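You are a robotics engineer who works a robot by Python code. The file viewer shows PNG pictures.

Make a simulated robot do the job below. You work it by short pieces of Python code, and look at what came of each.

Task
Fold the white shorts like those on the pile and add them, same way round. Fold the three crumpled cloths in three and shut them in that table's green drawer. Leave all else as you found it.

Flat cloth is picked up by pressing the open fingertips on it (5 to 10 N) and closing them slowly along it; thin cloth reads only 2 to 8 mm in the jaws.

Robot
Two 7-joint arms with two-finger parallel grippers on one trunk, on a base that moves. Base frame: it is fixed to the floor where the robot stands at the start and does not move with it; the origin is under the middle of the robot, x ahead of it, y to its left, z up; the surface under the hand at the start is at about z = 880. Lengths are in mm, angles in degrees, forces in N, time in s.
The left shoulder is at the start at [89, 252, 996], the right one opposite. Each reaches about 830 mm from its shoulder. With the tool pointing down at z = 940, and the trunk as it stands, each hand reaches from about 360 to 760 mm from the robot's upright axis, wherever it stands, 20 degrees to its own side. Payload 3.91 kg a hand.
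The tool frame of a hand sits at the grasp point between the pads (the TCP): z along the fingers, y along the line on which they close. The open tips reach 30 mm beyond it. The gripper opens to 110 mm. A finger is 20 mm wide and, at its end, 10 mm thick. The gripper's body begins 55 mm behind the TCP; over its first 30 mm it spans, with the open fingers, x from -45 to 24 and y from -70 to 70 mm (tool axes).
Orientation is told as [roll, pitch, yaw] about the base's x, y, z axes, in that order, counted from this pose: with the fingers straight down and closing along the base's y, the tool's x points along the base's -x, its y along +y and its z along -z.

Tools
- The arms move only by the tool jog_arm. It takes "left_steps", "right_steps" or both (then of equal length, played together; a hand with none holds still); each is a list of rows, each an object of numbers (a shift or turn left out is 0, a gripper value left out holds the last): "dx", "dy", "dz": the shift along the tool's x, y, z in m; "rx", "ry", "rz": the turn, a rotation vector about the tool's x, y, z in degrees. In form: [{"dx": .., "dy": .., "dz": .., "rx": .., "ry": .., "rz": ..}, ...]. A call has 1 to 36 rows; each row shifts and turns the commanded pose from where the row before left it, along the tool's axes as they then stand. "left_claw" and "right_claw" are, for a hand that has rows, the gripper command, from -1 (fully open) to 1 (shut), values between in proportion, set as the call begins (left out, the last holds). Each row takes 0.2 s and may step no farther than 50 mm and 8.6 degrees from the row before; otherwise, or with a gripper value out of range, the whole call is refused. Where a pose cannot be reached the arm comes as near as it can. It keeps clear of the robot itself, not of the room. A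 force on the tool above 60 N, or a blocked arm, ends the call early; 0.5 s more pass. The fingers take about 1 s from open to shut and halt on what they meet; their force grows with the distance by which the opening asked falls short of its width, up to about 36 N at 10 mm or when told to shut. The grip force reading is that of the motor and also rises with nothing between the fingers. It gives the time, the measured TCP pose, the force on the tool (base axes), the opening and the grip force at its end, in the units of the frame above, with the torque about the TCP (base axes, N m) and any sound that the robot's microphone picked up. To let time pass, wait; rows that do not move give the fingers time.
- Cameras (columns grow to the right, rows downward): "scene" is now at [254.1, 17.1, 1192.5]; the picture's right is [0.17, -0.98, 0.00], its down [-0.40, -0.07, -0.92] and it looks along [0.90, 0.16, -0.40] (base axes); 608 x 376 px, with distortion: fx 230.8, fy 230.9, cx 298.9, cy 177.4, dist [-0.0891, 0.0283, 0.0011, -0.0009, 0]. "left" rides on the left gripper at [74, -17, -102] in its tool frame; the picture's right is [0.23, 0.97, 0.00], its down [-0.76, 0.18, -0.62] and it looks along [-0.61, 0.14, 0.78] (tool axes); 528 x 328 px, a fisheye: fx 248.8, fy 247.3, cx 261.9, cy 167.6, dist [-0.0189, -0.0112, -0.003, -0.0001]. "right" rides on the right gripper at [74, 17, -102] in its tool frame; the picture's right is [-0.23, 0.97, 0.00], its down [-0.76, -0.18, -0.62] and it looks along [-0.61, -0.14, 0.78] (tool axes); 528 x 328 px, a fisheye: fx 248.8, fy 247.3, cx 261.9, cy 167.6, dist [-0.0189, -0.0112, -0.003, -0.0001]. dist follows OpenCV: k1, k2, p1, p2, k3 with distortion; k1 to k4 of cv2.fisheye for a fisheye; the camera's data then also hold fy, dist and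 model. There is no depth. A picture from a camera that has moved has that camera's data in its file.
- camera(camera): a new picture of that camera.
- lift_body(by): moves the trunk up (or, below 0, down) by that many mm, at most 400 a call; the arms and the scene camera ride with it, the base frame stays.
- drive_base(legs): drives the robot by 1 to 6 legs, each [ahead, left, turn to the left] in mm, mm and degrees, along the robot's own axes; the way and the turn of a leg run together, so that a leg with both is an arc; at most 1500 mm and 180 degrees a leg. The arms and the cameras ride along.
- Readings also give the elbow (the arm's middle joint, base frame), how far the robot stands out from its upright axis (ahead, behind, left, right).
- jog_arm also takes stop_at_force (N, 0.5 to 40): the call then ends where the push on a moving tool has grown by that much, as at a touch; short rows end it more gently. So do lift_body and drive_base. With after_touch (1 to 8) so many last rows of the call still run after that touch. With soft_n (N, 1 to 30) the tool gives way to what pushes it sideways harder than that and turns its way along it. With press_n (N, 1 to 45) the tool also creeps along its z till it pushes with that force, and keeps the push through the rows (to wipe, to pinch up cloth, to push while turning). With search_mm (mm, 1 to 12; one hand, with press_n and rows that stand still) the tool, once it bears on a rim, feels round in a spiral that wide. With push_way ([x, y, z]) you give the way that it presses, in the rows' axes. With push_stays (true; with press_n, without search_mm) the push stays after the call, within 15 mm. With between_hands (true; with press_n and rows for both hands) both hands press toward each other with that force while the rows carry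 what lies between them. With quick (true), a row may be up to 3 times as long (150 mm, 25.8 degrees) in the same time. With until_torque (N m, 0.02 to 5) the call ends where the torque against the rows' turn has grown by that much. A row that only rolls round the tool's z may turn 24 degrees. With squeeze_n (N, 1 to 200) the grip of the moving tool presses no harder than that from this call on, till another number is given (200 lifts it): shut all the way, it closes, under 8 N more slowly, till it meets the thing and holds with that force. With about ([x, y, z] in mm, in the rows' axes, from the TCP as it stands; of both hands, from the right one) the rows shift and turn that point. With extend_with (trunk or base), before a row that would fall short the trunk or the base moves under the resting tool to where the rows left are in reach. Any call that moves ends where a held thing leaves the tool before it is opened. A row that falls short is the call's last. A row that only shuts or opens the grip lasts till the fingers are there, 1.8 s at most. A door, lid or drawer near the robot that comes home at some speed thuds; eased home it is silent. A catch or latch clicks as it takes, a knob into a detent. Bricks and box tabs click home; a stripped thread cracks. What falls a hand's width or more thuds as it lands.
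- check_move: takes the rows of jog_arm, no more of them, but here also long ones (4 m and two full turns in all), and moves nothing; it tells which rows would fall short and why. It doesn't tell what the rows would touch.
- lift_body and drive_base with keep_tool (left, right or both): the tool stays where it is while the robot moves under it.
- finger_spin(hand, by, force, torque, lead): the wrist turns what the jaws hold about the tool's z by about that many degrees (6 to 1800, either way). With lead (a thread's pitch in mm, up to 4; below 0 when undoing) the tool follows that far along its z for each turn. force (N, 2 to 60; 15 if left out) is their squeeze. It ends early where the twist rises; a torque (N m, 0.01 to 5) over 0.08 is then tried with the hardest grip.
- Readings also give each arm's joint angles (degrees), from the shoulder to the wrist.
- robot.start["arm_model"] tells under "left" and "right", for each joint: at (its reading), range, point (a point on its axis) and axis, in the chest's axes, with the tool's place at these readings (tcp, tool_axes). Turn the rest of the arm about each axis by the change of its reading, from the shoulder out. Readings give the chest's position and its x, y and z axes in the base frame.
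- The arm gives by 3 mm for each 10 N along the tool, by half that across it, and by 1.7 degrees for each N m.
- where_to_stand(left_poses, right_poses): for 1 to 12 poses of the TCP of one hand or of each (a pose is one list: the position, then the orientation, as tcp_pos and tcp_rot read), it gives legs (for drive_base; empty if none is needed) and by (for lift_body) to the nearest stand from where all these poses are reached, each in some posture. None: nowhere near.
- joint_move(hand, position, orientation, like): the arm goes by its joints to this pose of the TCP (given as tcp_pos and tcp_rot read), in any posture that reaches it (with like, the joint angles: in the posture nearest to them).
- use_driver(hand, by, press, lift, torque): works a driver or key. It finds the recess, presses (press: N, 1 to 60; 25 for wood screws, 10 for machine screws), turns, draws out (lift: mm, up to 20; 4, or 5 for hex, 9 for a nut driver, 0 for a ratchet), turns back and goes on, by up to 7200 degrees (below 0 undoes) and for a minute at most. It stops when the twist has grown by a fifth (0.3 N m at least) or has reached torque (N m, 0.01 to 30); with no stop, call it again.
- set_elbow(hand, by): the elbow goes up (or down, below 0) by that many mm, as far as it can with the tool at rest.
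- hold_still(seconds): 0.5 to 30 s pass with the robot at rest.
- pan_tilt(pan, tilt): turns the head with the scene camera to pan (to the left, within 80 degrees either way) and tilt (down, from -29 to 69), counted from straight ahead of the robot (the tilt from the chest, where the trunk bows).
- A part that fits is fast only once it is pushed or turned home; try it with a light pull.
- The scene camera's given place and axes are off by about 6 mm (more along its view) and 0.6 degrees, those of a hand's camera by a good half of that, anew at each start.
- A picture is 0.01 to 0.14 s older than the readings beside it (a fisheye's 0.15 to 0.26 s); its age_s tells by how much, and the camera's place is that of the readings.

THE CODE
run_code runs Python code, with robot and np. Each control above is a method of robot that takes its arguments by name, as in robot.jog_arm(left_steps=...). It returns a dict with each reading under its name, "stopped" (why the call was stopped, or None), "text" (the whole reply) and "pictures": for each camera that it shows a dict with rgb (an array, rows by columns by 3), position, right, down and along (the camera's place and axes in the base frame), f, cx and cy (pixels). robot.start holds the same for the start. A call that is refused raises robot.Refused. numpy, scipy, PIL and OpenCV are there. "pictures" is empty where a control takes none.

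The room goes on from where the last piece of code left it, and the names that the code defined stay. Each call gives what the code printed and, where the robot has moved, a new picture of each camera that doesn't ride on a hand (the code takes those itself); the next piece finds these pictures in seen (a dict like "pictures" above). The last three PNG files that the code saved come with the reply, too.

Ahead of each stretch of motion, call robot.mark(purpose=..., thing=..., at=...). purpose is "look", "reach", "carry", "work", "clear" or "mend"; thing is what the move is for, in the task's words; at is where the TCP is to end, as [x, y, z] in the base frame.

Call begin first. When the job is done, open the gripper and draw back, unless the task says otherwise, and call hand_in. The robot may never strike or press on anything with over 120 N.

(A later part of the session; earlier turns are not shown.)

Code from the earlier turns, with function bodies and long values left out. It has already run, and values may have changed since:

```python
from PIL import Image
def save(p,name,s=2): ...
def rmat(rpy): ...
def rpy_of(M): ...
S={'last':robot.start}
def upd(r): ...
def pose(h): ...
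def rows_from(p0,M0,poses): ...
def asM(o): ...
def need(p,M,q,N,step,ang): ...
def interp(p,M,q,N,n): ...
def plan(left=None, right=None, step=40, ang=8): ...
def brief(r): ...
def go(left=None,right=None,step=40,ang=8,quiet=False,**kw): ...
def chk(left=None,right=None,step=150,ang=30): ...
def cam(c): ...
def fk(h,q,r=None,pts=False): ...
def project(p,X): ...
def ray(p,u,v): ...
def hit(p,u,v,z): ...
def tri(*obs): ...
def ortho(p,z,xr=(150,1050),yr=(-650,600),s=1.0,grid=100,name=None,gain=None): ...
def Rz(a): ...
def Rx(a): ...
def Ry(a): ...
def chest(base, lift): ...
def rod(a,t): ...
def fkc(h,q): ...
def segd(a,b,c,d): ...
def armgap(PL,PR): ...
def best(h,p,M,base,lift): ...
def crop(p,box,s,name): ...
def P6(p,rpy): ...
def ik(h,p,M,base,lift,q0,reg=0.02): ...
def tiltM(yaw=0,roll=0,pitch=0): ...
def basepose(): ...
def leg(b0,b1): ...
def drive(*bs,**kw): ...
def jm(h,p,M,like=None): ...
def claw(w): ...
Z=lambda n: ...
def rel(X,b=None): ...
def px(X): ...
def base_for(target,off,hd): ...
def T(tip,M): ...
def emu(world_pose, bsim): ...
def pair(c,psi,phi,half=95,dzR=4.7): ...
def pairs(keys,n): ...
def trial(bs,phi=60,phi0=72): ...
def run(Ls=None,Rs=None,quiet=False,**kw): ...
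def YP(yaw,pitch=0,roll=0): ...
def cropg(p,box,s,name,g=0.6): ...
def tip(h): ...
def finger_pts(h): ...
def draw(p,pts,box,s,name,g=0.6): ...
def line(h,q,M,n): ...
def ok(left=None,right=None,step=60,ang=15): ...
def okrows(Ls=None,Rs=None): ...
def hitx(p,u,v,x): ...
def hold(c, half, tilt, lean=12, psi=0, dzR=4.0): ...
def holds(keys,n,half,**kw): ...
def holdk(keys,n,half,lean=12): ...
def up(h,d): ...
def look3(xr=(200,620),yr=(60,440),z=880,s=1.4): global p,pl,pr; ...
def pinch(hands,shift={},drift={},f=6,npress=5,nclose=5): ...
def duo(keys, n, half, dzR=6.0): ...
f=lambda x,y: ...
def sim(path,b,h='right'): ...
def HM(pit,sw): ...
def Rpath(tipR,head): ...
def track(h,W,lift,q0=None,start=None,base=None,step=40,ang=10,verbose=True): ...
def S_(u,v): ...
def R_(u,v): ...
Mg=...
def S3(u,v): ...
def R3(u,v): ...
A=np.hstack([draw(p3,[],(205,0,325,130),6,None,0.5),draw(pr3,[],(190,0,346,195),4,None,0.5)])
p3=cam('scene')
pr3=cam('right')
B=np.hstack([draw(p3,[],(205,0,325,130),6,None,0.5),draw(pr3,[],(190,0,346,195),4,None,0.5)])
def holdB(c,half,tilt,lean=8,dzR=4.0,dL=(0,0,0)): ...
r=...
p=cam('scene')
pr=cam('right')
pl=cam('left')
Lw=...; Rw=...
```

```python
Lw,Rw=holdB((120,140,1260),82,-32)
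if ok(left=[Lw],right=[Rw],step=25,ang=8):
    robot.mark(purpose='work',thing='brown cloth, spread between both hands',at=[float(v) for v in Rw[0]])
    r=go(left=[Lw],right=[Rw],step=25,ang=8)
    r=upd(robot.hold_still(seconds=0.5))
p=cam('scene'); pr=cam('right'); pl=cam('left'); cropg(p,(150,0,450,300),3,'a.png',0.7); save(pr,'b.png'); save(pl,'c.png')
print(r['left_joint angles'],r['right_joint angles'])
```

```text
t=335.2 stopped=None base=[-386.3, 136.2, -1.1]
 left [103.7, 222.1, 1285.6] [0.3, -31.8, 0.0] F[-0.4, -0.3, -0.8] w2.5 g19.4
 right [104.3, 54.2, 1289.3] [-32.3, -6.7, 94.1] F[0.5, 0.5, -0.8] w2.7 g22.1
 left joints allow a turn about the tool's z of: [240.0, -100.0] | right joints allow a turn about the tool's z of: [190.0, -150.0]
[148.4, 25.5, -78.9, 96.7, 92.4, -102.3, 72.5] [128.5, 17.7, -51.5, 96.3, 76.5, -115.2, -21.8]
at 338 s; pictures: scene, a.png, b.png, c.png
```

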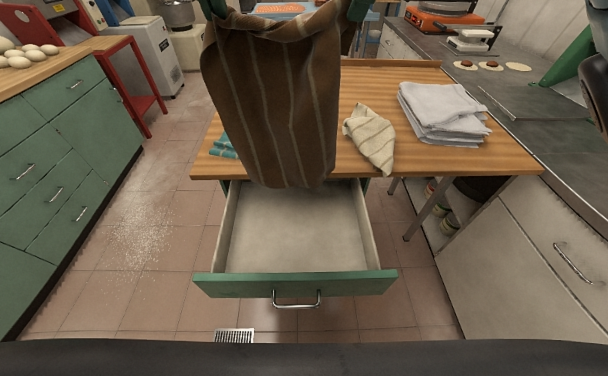

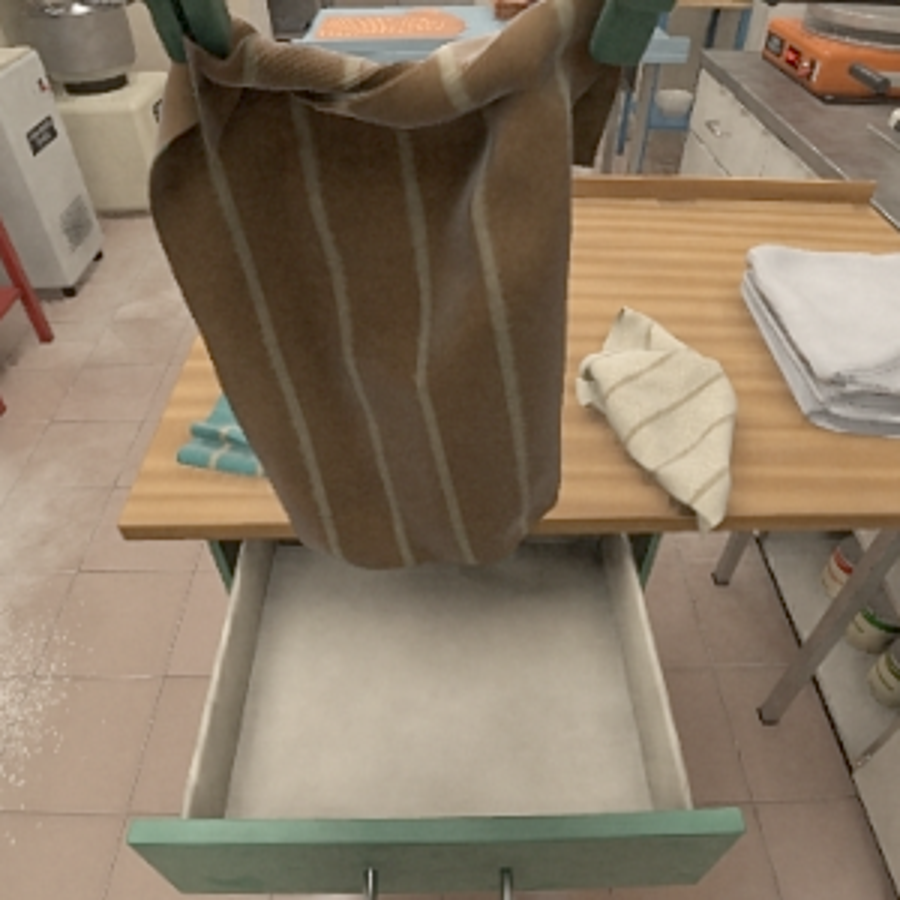

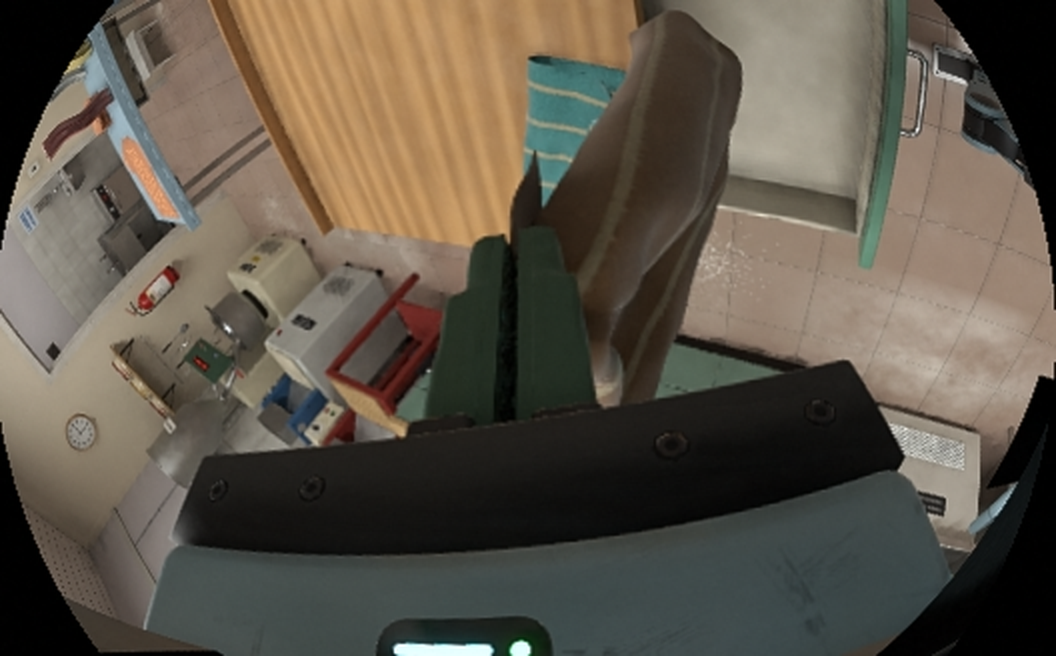

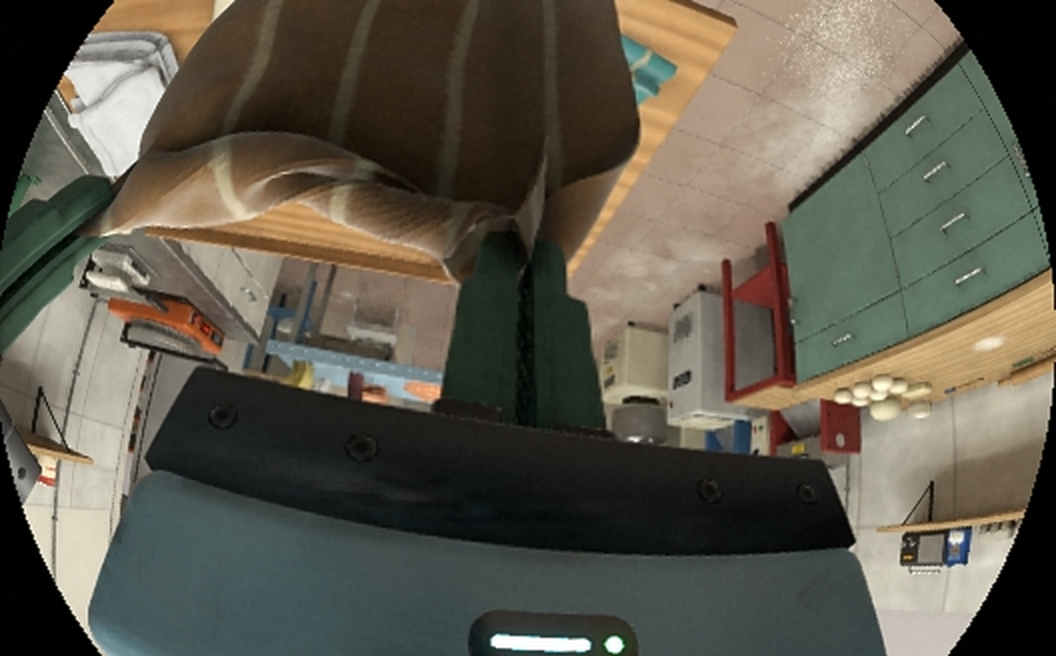

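```python
W=[up('left',[0,25,0])],[up('right',[0,-25,0])]
r=go(left=W[0],right=W[1],step=3,stop_at_force=2.0)
r=upd(robot.hold_still(seconds=0.5)); brief(r)
print(np.linalg.norm(tip('left')-tip('right')))
p=cam('scene'); pr=cam('right'); pl=cam('left'); cropg(p,(170,0,420,220),4,'a.png',0.55); cropg(pr,(200,0,420,220),4,'b.png',0.6); cropg(pl,(0,0,350,200),3,'c.png',0.55)
```

```text
t=340.3 stopped=stopped in row 8 (left hand): the force on the tool changed by as much as was asked; the commanded pose now lies on the row's line, as far along as the tool got base=[-386.3, 136.2, -1.1]
 left [103.6, 239.4, 1286.1] [0.3, -31.8, 0.0] F[-0.4, -1.7, -0.8] w2.5 g19.2
 right [104.0, 35.6, 1289.7] [-32.2, -6.7, 94.1] F[0.1, 1.9, -0.8] w2.7 g21.8
 left joints allow a turn about the tool's z of: [240.0, -100.0] | right joints allow a turn about the tool's z of: [190.0, -150.0] | stopped in row 8 (left hand): the force on the tool changed by as much as was asked; the commanded pose now lies on the row's line, as far along as the tool got
t=341.1 stopped=None base=[-386.3, 136.2, -1.1]
 left [103.6, 239.4, 1286.0] [0.3, -31.8, 0.0] F[-0.3, -1.5, -0.9] w2.5 g19.7
 right [103.9, 35.9, 1289.7] [-32.2, -6.7, 94.1] F[0.0, 1.7, -0.8] w2.7 g21.8
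199.59979186157673
at 342 s; pictures: scene, a.png, b.png, c.png
```

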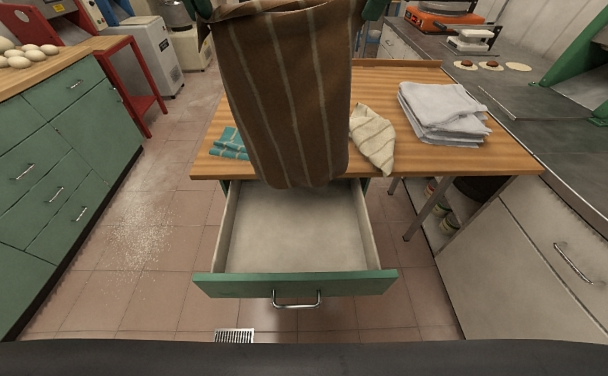

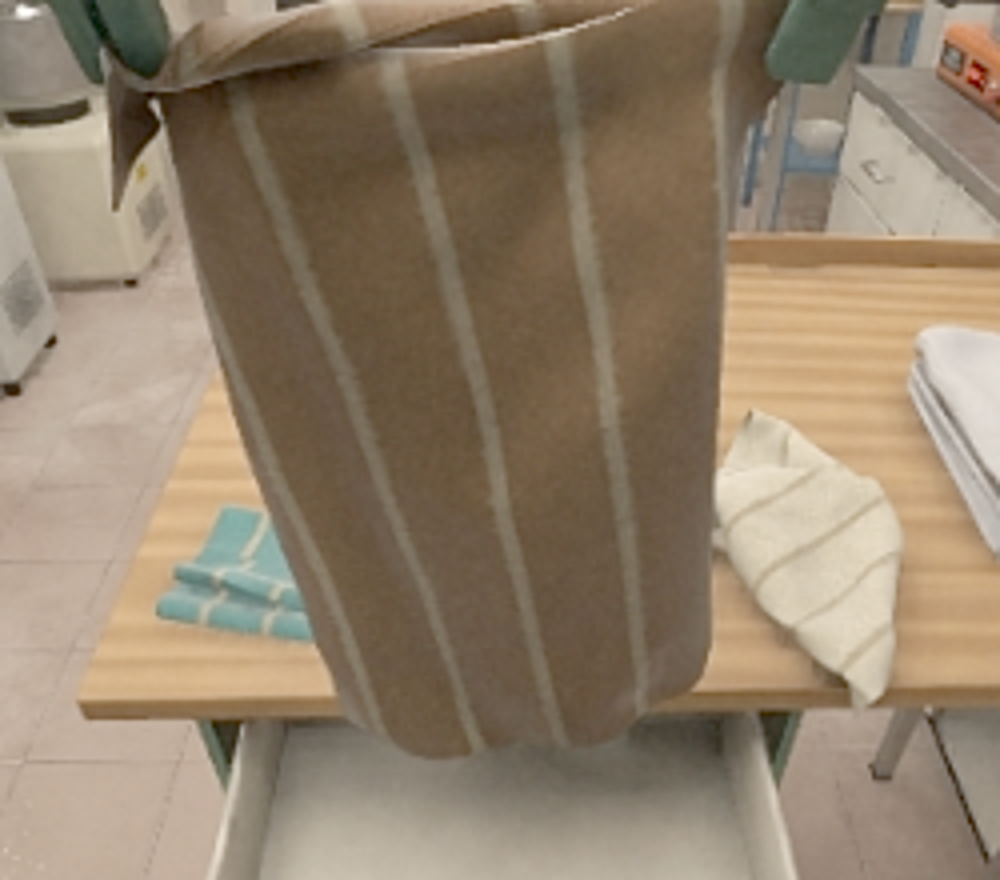

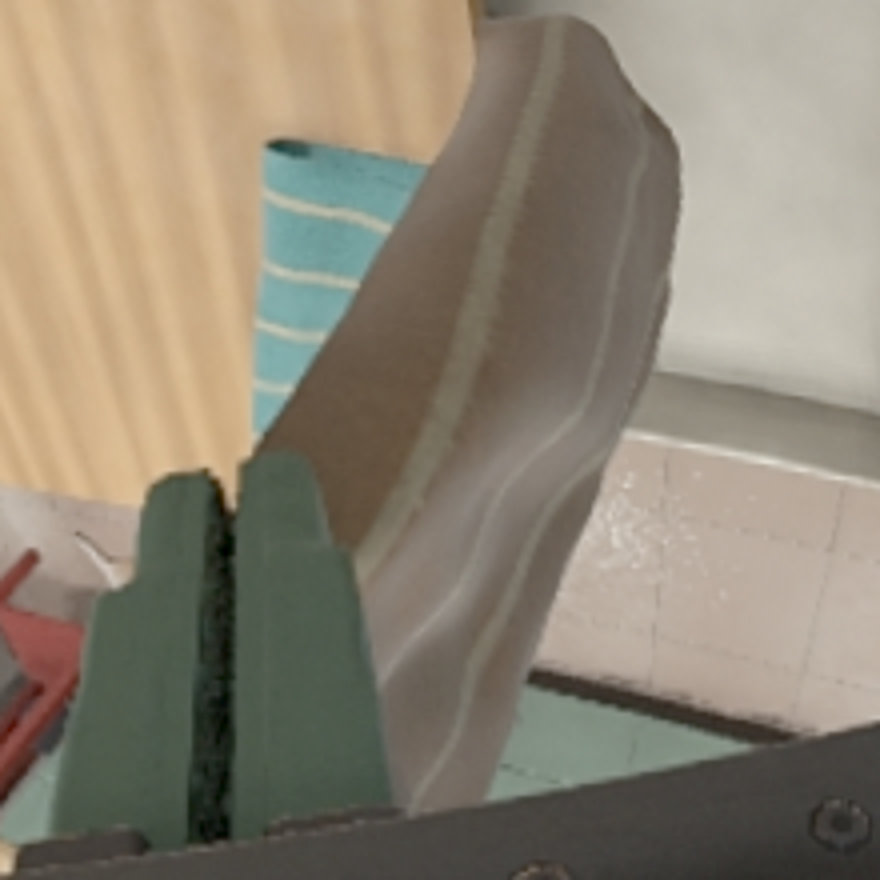

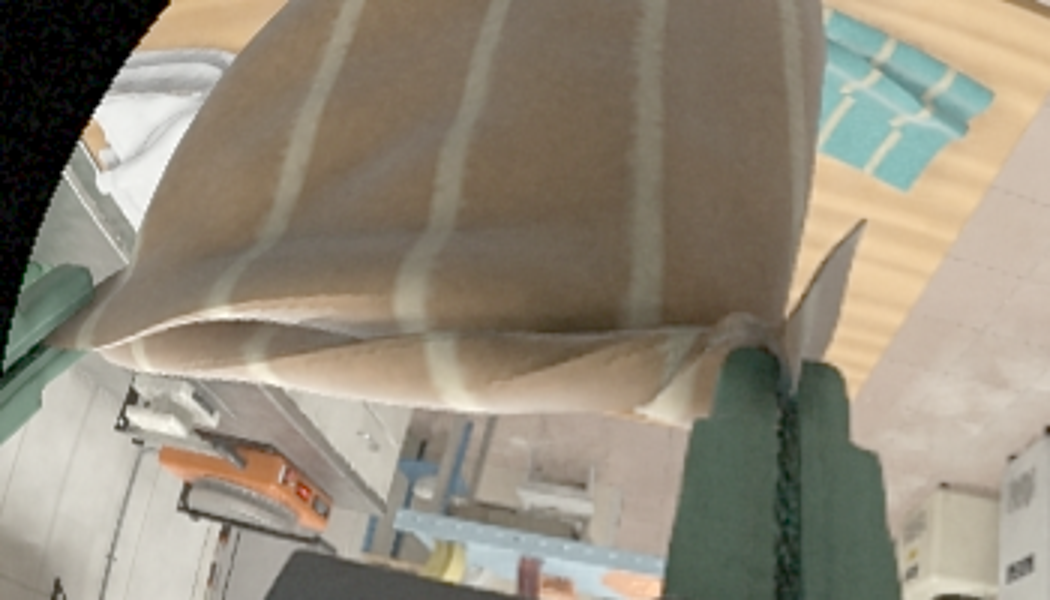

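```python
def avg(c,n=5):
    ps=[cam(c) for _ in range(n)]; m=dict(ps[0]); m['rgb']=np.mean([q_['rgb'] for q_ in ps],0); return m
ml=avg('left'); ms=avg('scene')
cropg(ml,(0,80,150,160),9,'a.png',0.6); cropg(ml,(140,80,300,160),9,'b.png',0.6); cropg(ms,(185,0,385,60),7,'c.png',0.55)
print('bottom S5',tri((p,170+712/4,655/4),(pr,200+557/4,15/4)))
print('bottom S4',tri((p,170+640/4,710/4),(pr,200+645/4,110/4)))
print('bottom S3',tri((p,170+562/4,742/4),(pr,200+668/4,275/4)))
for x in (90,120): print(x,hitx(p,170+562/4,742/4,x),hitx(p,170+478/4,752/4,x),hitx(p,170+382/4,735/4,x))
print(tip('left'),tip('right'))
```

```text
bottom S5 (array([146.09699216,  20.62801594, 977.73021553]), [np.float64(1.2), np.float64(1.2)])
bottom S4 (array([117.09438505,  61.60475463, 967.4899799 ]), [np.float64(0.8), np.float64(0.8)])
bottom S3 (array([ 97.61233452, 114.50092045, 983.3672516 ]), [np.float64(14.7), np.float64(14.7)])
90 [ 90.         104.25735522 975.84081519] [ 90.         145.44823288 969.05643896] [ 90.         191.29365093 982.93190259]
120 [120.         101.36711528 939.96961954] [120.        146.8338626 932.4809828] [120.         197.43832058 947.79680597]
[ 119.40845716  239.55707891 1260.50356871] [ 119.63361624   39.99717833 1264.48757351]
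at 342 s; pictures: a.png, b.png, c.png
```

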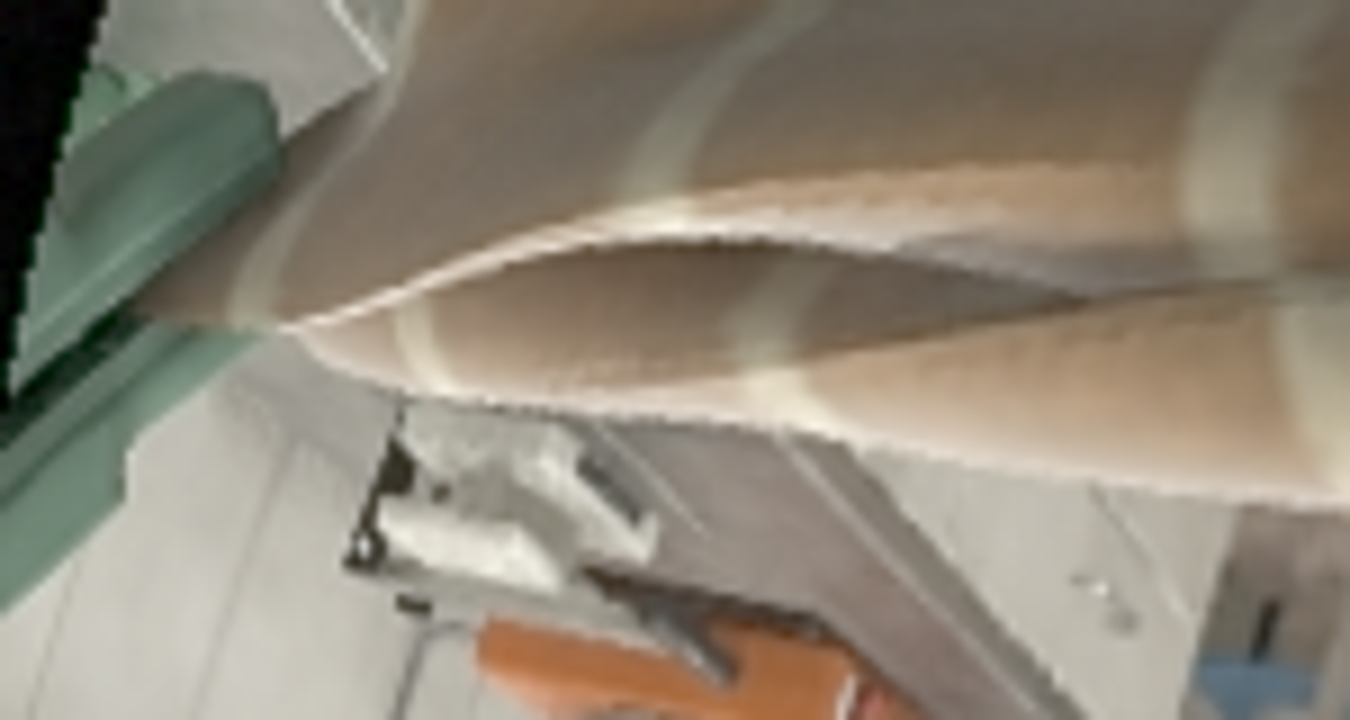

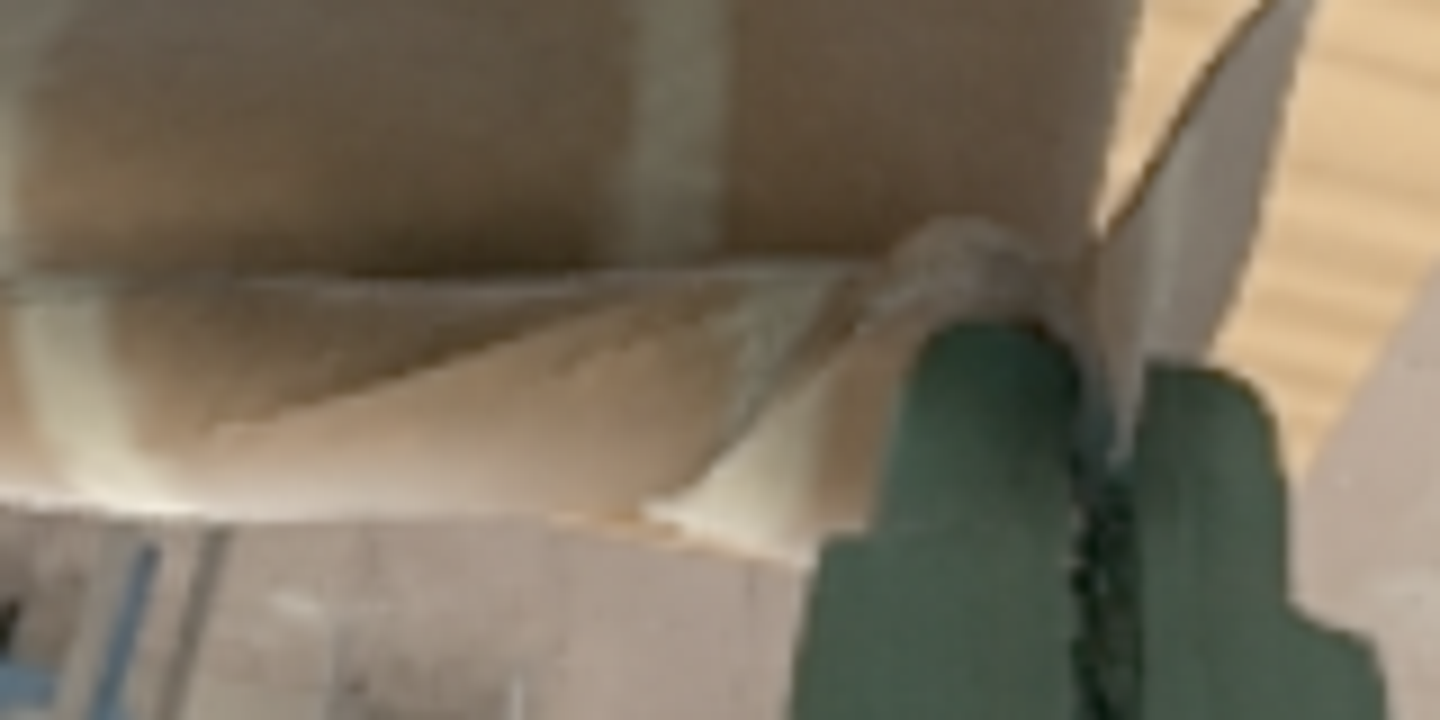

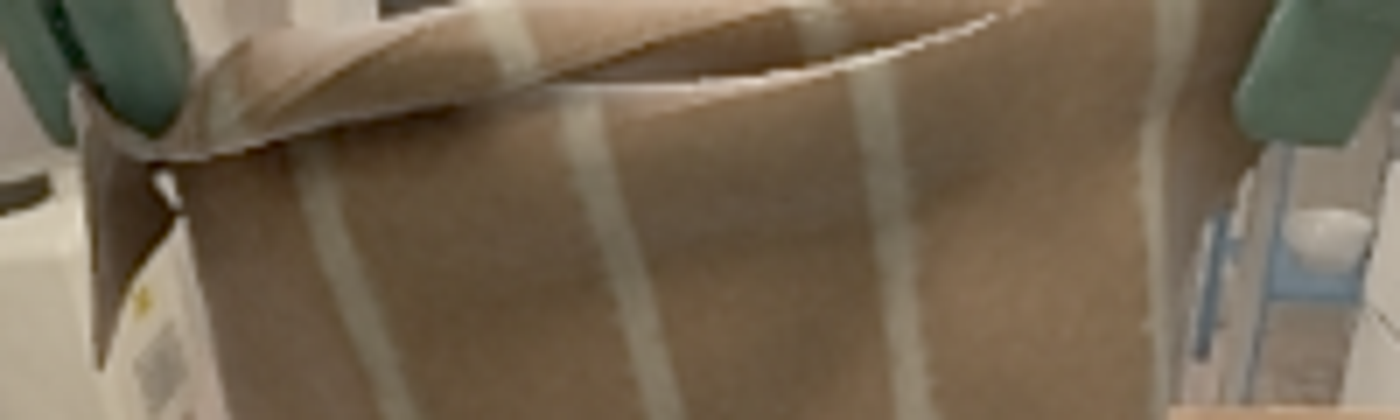

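```python
Lw,Rw=holdB((125,136,1085),99,-18)
if ok(left=[Lw],right=[Rw],step=25,ang=8):
    robot.mark(purpose='carry',thing='brown cloth into the drawer',at=[float(v) for v in Rw[0]])
    r=go(left=[Lw],right=[Rw],step=25,ang=8)
    r=upd(robot.hold_still(seconds=0.5))
p=avg('scene',4); pr=cam('right'); pl=avg('left',3); cropg(p,(205,85,385,245),7,'a.png',0.55); cropg(pr,(180,0,400,220),4,'b.png',0.6); cropg(pl,(0,0,350,200),4,'c.png',0.55)
```

```text
t=343.8 stopped=None base=[-386.2, 136.2, -1.1]
 left [115.8, 234.4, 1113.6] [-0.1, -18.1, 0.1] F[-0.4, -0.5, -0.8] w2.5 g18.9
 right [116.0, 32.8, 1117.5] [-18.1, -7.4, 92.7] F[-0.3, 0.8, -0.7] w2.7 g22.2
 left joints allow a turn about the tool's z of: [240.0, -90.0] | right joints allow a turn about the tool's z of: [190.0, -150.0]
at 345 s; pictures: scene, a.png, b.png, c.png
```

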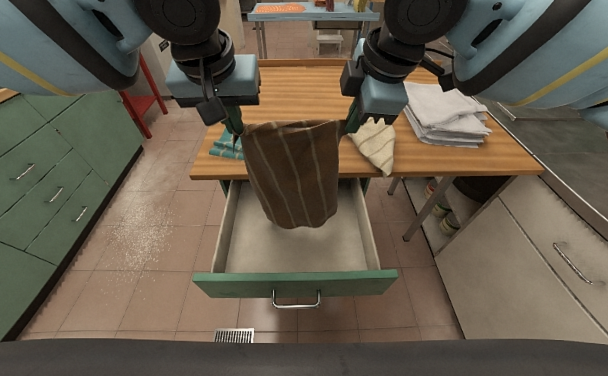

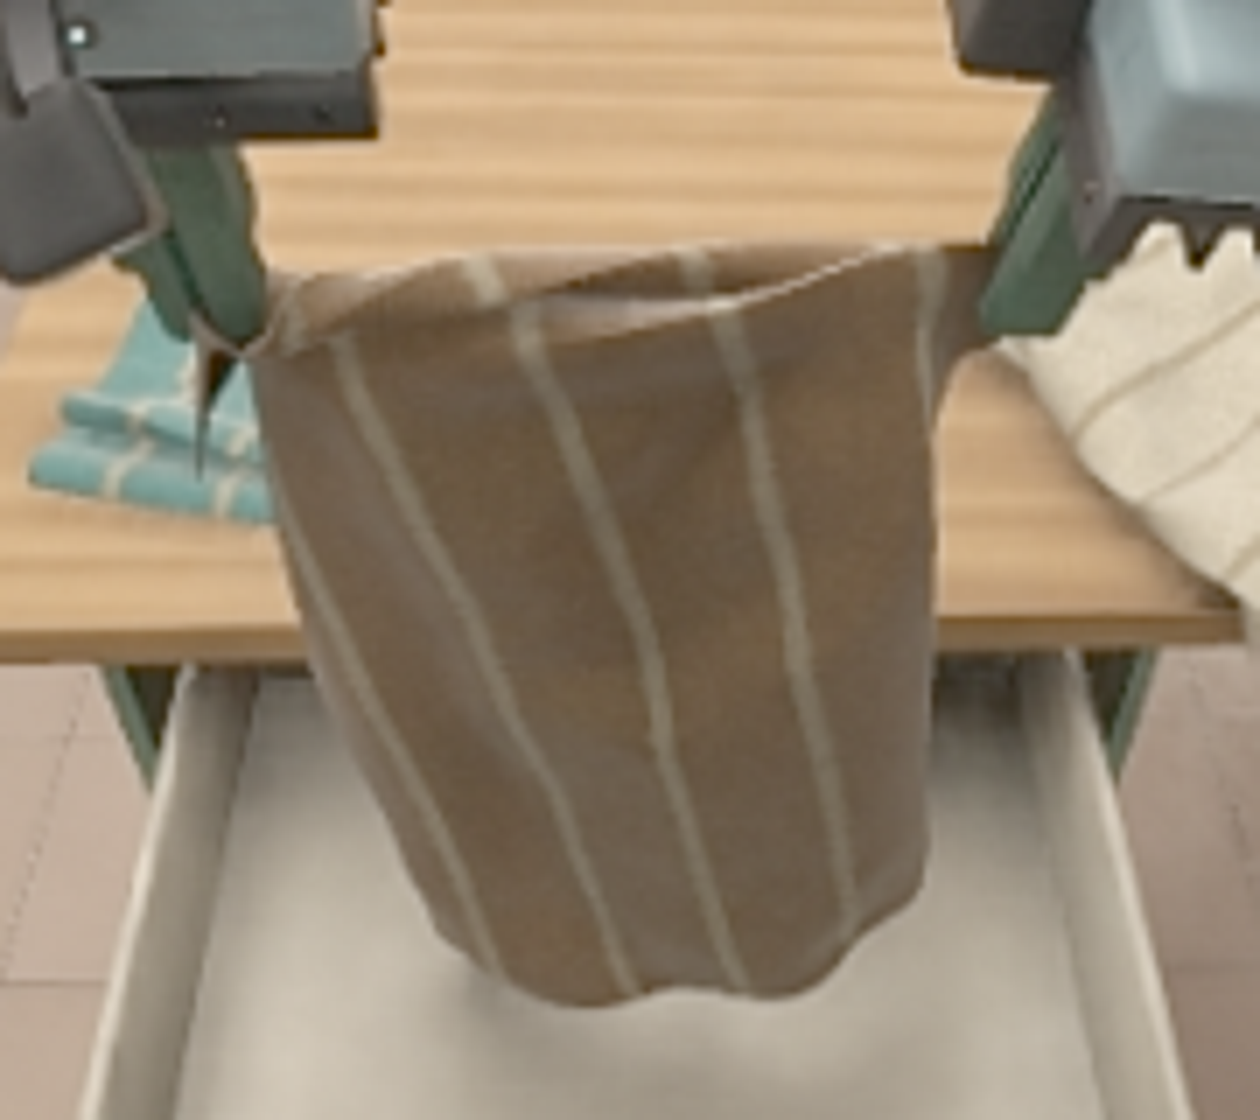

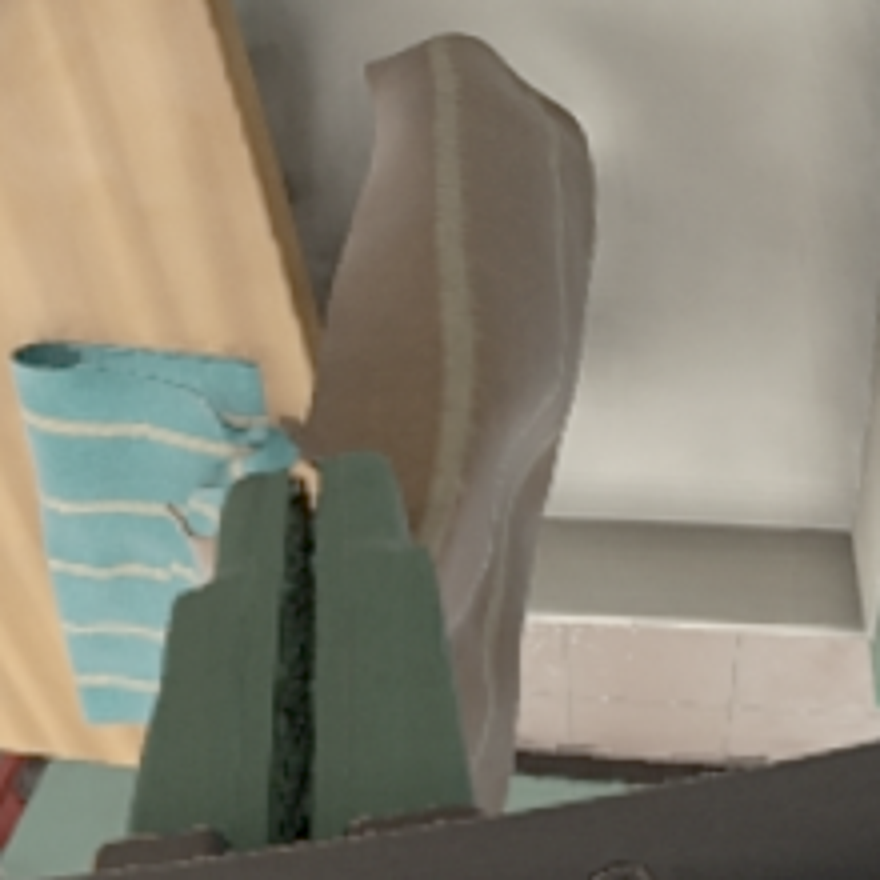

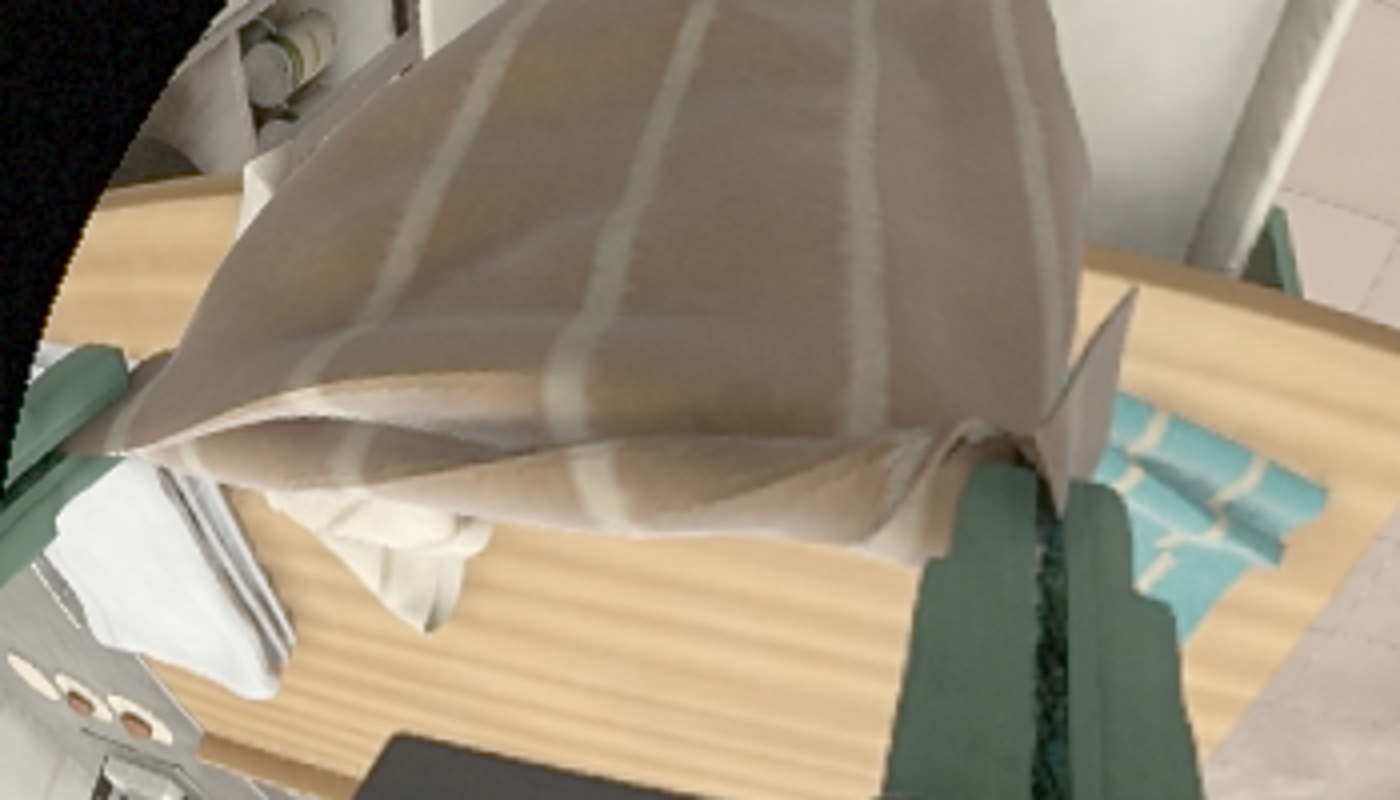

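```python
def line_yz(obs):
    # a line along x seen by several cameras: rays projected on the y-z plane
    A=[];b=[]
    for P_,u,v in obs:
        d=ray(P_,u,v)[1:]; d=d/np.linalg.norm(d); n=np.array([-d[1],d[0]]); A.append(n); b.append(n@P_['position'][1:])
    return np.linalg.lstsq(np.array(A),np.array(b),rcond=None)[0]
def Sa(u,v): return (p,205+u/7-.5,85+v/7-.5)
def Rb(u,v): return (pr,180+u/4-.5,v/4-.5)
def Lc(u,v): return (pl,u/4-.5,v/4-.5)
print('left floor line',line_yz([Sa(175,1060),Sa(245,700),Rb(560,518),Rb(840,530)]))
print('left wall top',line_yz([Sa(95,1100),Sa(185,700),Rb(560,617),Rb(850,627)]))
yz=line_yz([Sa(175,1060),Sa(245,700),Rb(560,518),Rb(840,530)])
print('front inner corner',hit(*Rb(853,531),yz[1]))
print('S5 bottom',tri(Sa(925,885),Rb(442,35)),'S4',tri(Sa(850,932),Rb(548,100)),'corner',hit(*Rb(365,70),800))
print('table edge',hit(*Rb(250,200),876), hit(*Sa(1000,618),876))
for z in (790,770): print(z,[hit(*Sa(u,v),z).round() for u,v in ((435,930),(497,975),(630,995),(740,995),(850,932))])
print(tip('left'),tip('right'),pr['position'])
```

```text
left floor line [319.3197377  742.89348244]
left wall top [316.71396124 826.75374229]
front inner corner [-27.54640835 319.30958028 742.89348244]
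S5 bottom (array([161.6758617 ,  21.42248715, 780.30787554]), [np.float64(2.4), np.float64(2.4)]) S4 (array([123.07076387,  53.35866255, 801.78158891]), [np.float64(2.6), np.float64(2.6)]) corner [193.44058031  31.03785452 800.        ]
table edge [223.86033519  58.161118   876.        ] [216.06200108  -4.26289716 876.        ]
790 [array([136., 213., 790.]), array([116., 188., 790.]), array([107., 138., 790.]), array([106.,  97., 790.]), array([132.,  53., 790.])]
770 [array([149., 216., 770.]), array([128., 190., 770.]), array([118., 138., 770.]), array([117.,  96., 770.]), array([145.,  50., 770.])]
[ 125.07003328  234.44764015 1085.30088186] [ 125.03693988   37.10763602 1089.42202879] [  72.4  -54.1 1198.6]
at 345 s; pictures: none, as the robot has not moved
```

```python
def zB(x,d,tilt=-12,dxR=0,dzR=0):
    return T((x,226,1062-d),YP(0,tilt)), T((x+dxR,31,1034-d+dzR),Ry(tilt)@YP(90,-6))
def seq(keys,ns,fn):
    out=[]
    for (a_,b_),m in zip(zip(keys[:-1],keys[1:]),ns):
        for i in range(1,m+1): out.append(fn(*(np.array(a_,float)+(np.array(b_,float)-a_)*i/m)))
    return [o[0] for o in out],[o[1] for o in out]
L0,R0_=zB(155,-12,-15)
Ls=line('left',*L0,4); Rs=line('right',*R0_,4)
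if okrows(Ls,Rs):
    robot.mark(purpose='work',thing='brown cloth, fold in three in the drawer',at=[float(v) for v in zB(48,115)[0][0]])
    r=run(Ls,Rs)
p=avg('scene',3); pr=cam('right'); cropg(p,(205,85,385,245),6,'a.png',0.55); cropg(pr,(180,0,400,220),4,'b.png',0.6)
```

```text
t=346.5 stopped=None base=[-386.3, 136.2, -1.1]
 left [147.1, 225.7, 1102.9] [-0.1, -14.9, -0.3] F[-0.3, -1.6, -0.7] w2.5 g19.2
 right [147.2, 27.6, 1075.2] [-15.1, -5.7, 91.5] F[0.1, 1.8, -0.3] w2.7 g22.0
 left joints allow a turn about the tool's z of: [240.0, -100.0] | right joints allow a turn about the tool's z of: [190.0, -150.0]
at 347 s; pictures: scene, a.png, b.png
```

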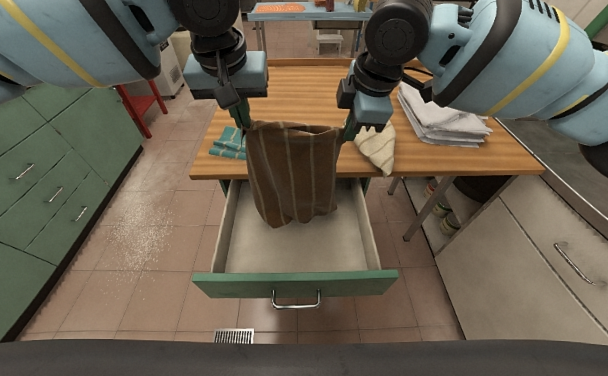

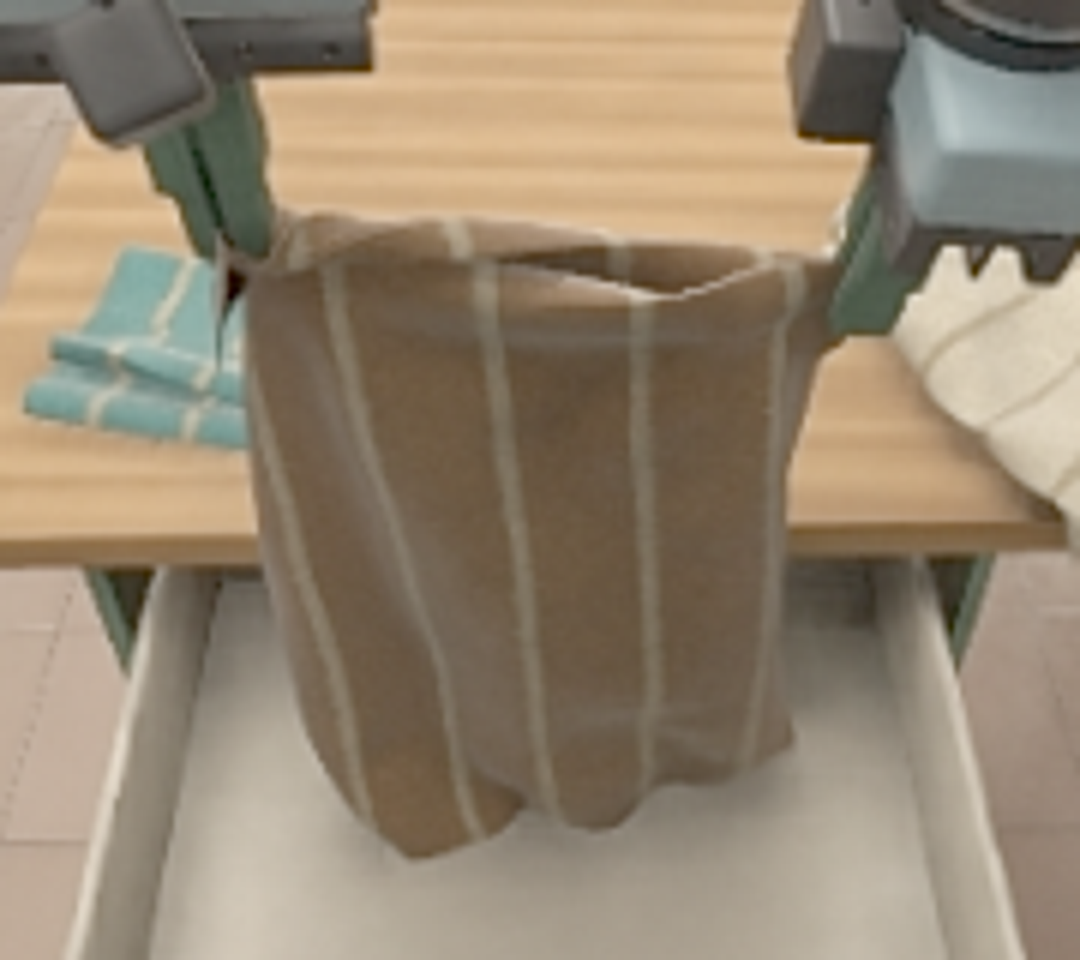

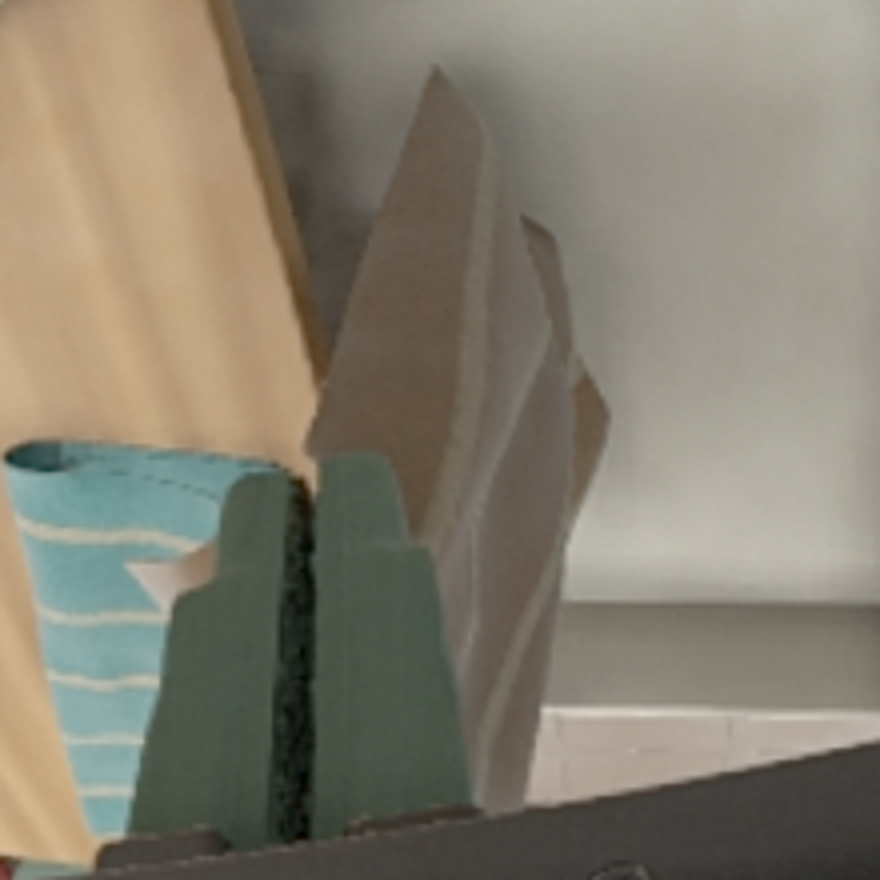

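```python
Ls,Rs=seq([(155,-12,-15),(148,5,-14),(100,55,-12),(48,108,-10)],[1,3,3],zB)
if okrows(Ls,Rs): r=run(Ls,Rs)
p=avg('scene',3); pr=cam('right'); pl=cam('left'); cropg(p,(205,130,385,290),6,'a.png',0.55); cropg(pr,(130,0,400,220),4,'b.png',0.6); cropg(pl,(100,0,400,200),3,'c.png',0.6)
```

```text
t=349.2 stopped=None base=[-386.3, 136.2, -1.1]
 left [42.5, 226.9, 984.1] [-0.1, -10.0, 0.1] F[0.0, -0.8, -0.6] w2.5 g19.0
 right [42.2, 28.3, 955.1] [-10.3, -6.3, 90.9] F[0.0, 1.4, -0.3] w2.7 g21.4
 left joints allow a turn about the tool's z of: [260.0, -80.0] | right joints allow a turn about the tool's z of: [190.0, -160.0]
at 350 s; pictures: scene, a.png, b.png, c.png
```

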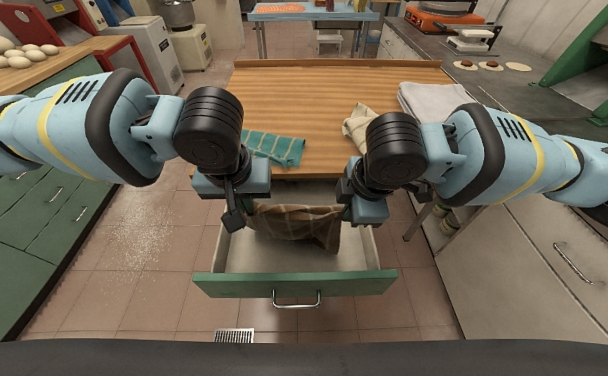

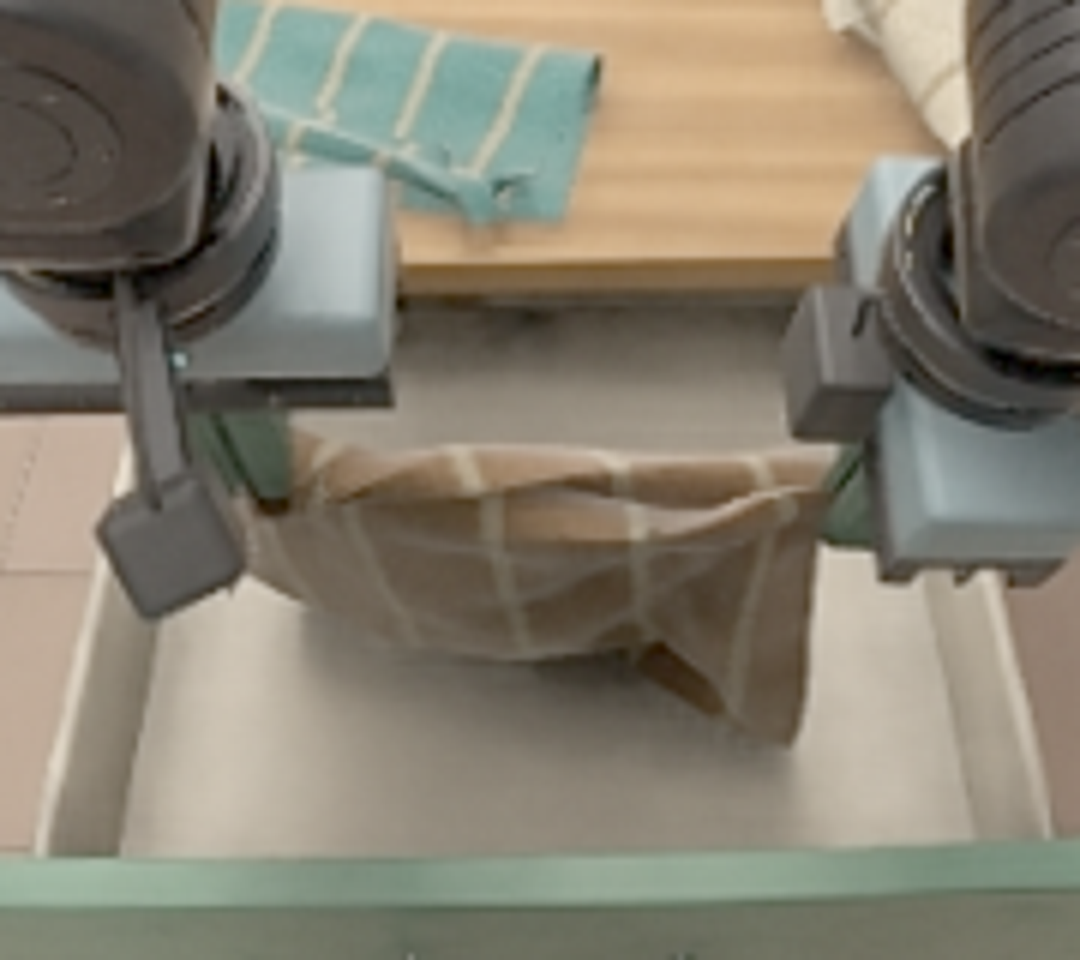

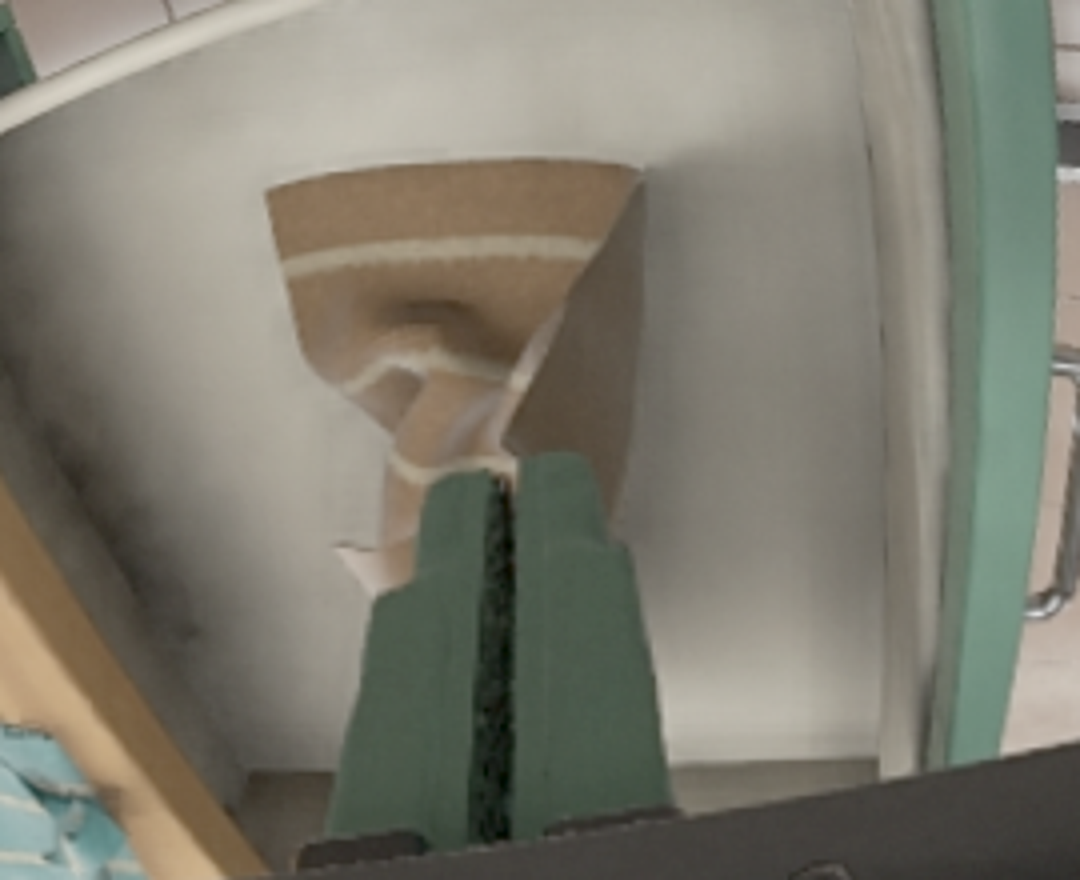

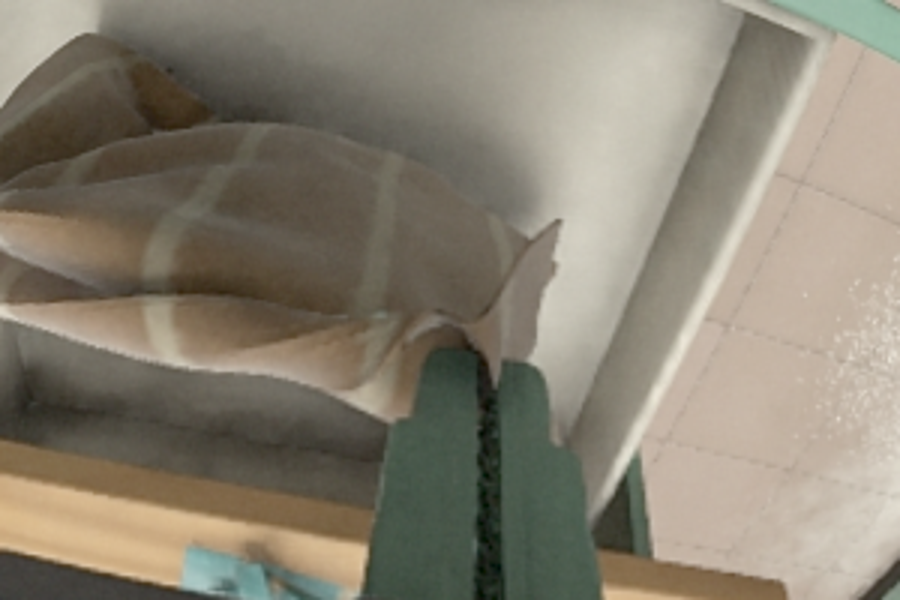

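```python
Image.fromarray(np.hstack([ortho(q_,745,xr=(-40,260),yr=(-50,320),s=1.3,grid=50) for q_ in (p,pl,pr)])).save('a.png')
save(pl,'b.png'); save(pr,'c.png')
```

```text
Traceback (most recent call last):
  File "code126", line 1, in <module>
    Image.fromarray(np.hstack([ortho(q_,745,xr=(-40,260),yr=(-50,320),s=1.3,grid=50) for q_ in (p,pl,pr)])).save('a.png')
    ~~~~~~~~~~~~~~~^^^^^^^^^^^^^^^^^^^^^^^^^^^^^^^^^^^^^^^^^^^^^^^^^^^^^^^^^^^^^^^^^^^^^^^^^^^^^^^^^^^^^^^^
TypeError: Cannot handle this data type: (1, 1, 3), <f8
at 350 s; pictures: none, as the robot has not moved
```

```python
def avg(c,n=4):
    ps=[cam(c) for _ in range(n)]; m=dict(ps[0]); m['rgb']=np.mean([q_['rgb'] for q_ in ps],0).astype(np.uint8); return m
p['rgb']=p['rgb'].astype(np.uint8)
def lookD(z=745,name='a.png',new=True):
    global p,pl,pr
    if new: p=avg('scene',3); pl=cam('left'); pr=cam('right')
    im=np.hstack([ortho(q_,z,xr=(-40,260),yr=(-50,320),s=1.3,grid=50) for q_ in (p,pl,pr)])
    Image.fromarray((255*(im/255.)**0.7).astype(np.uint8)).save(name)
lookD(new=False); save(pl,'b.png'); save(pr,'c.png')
```

```text
at 350 s; pictures: a.png, b.png, c.png
```

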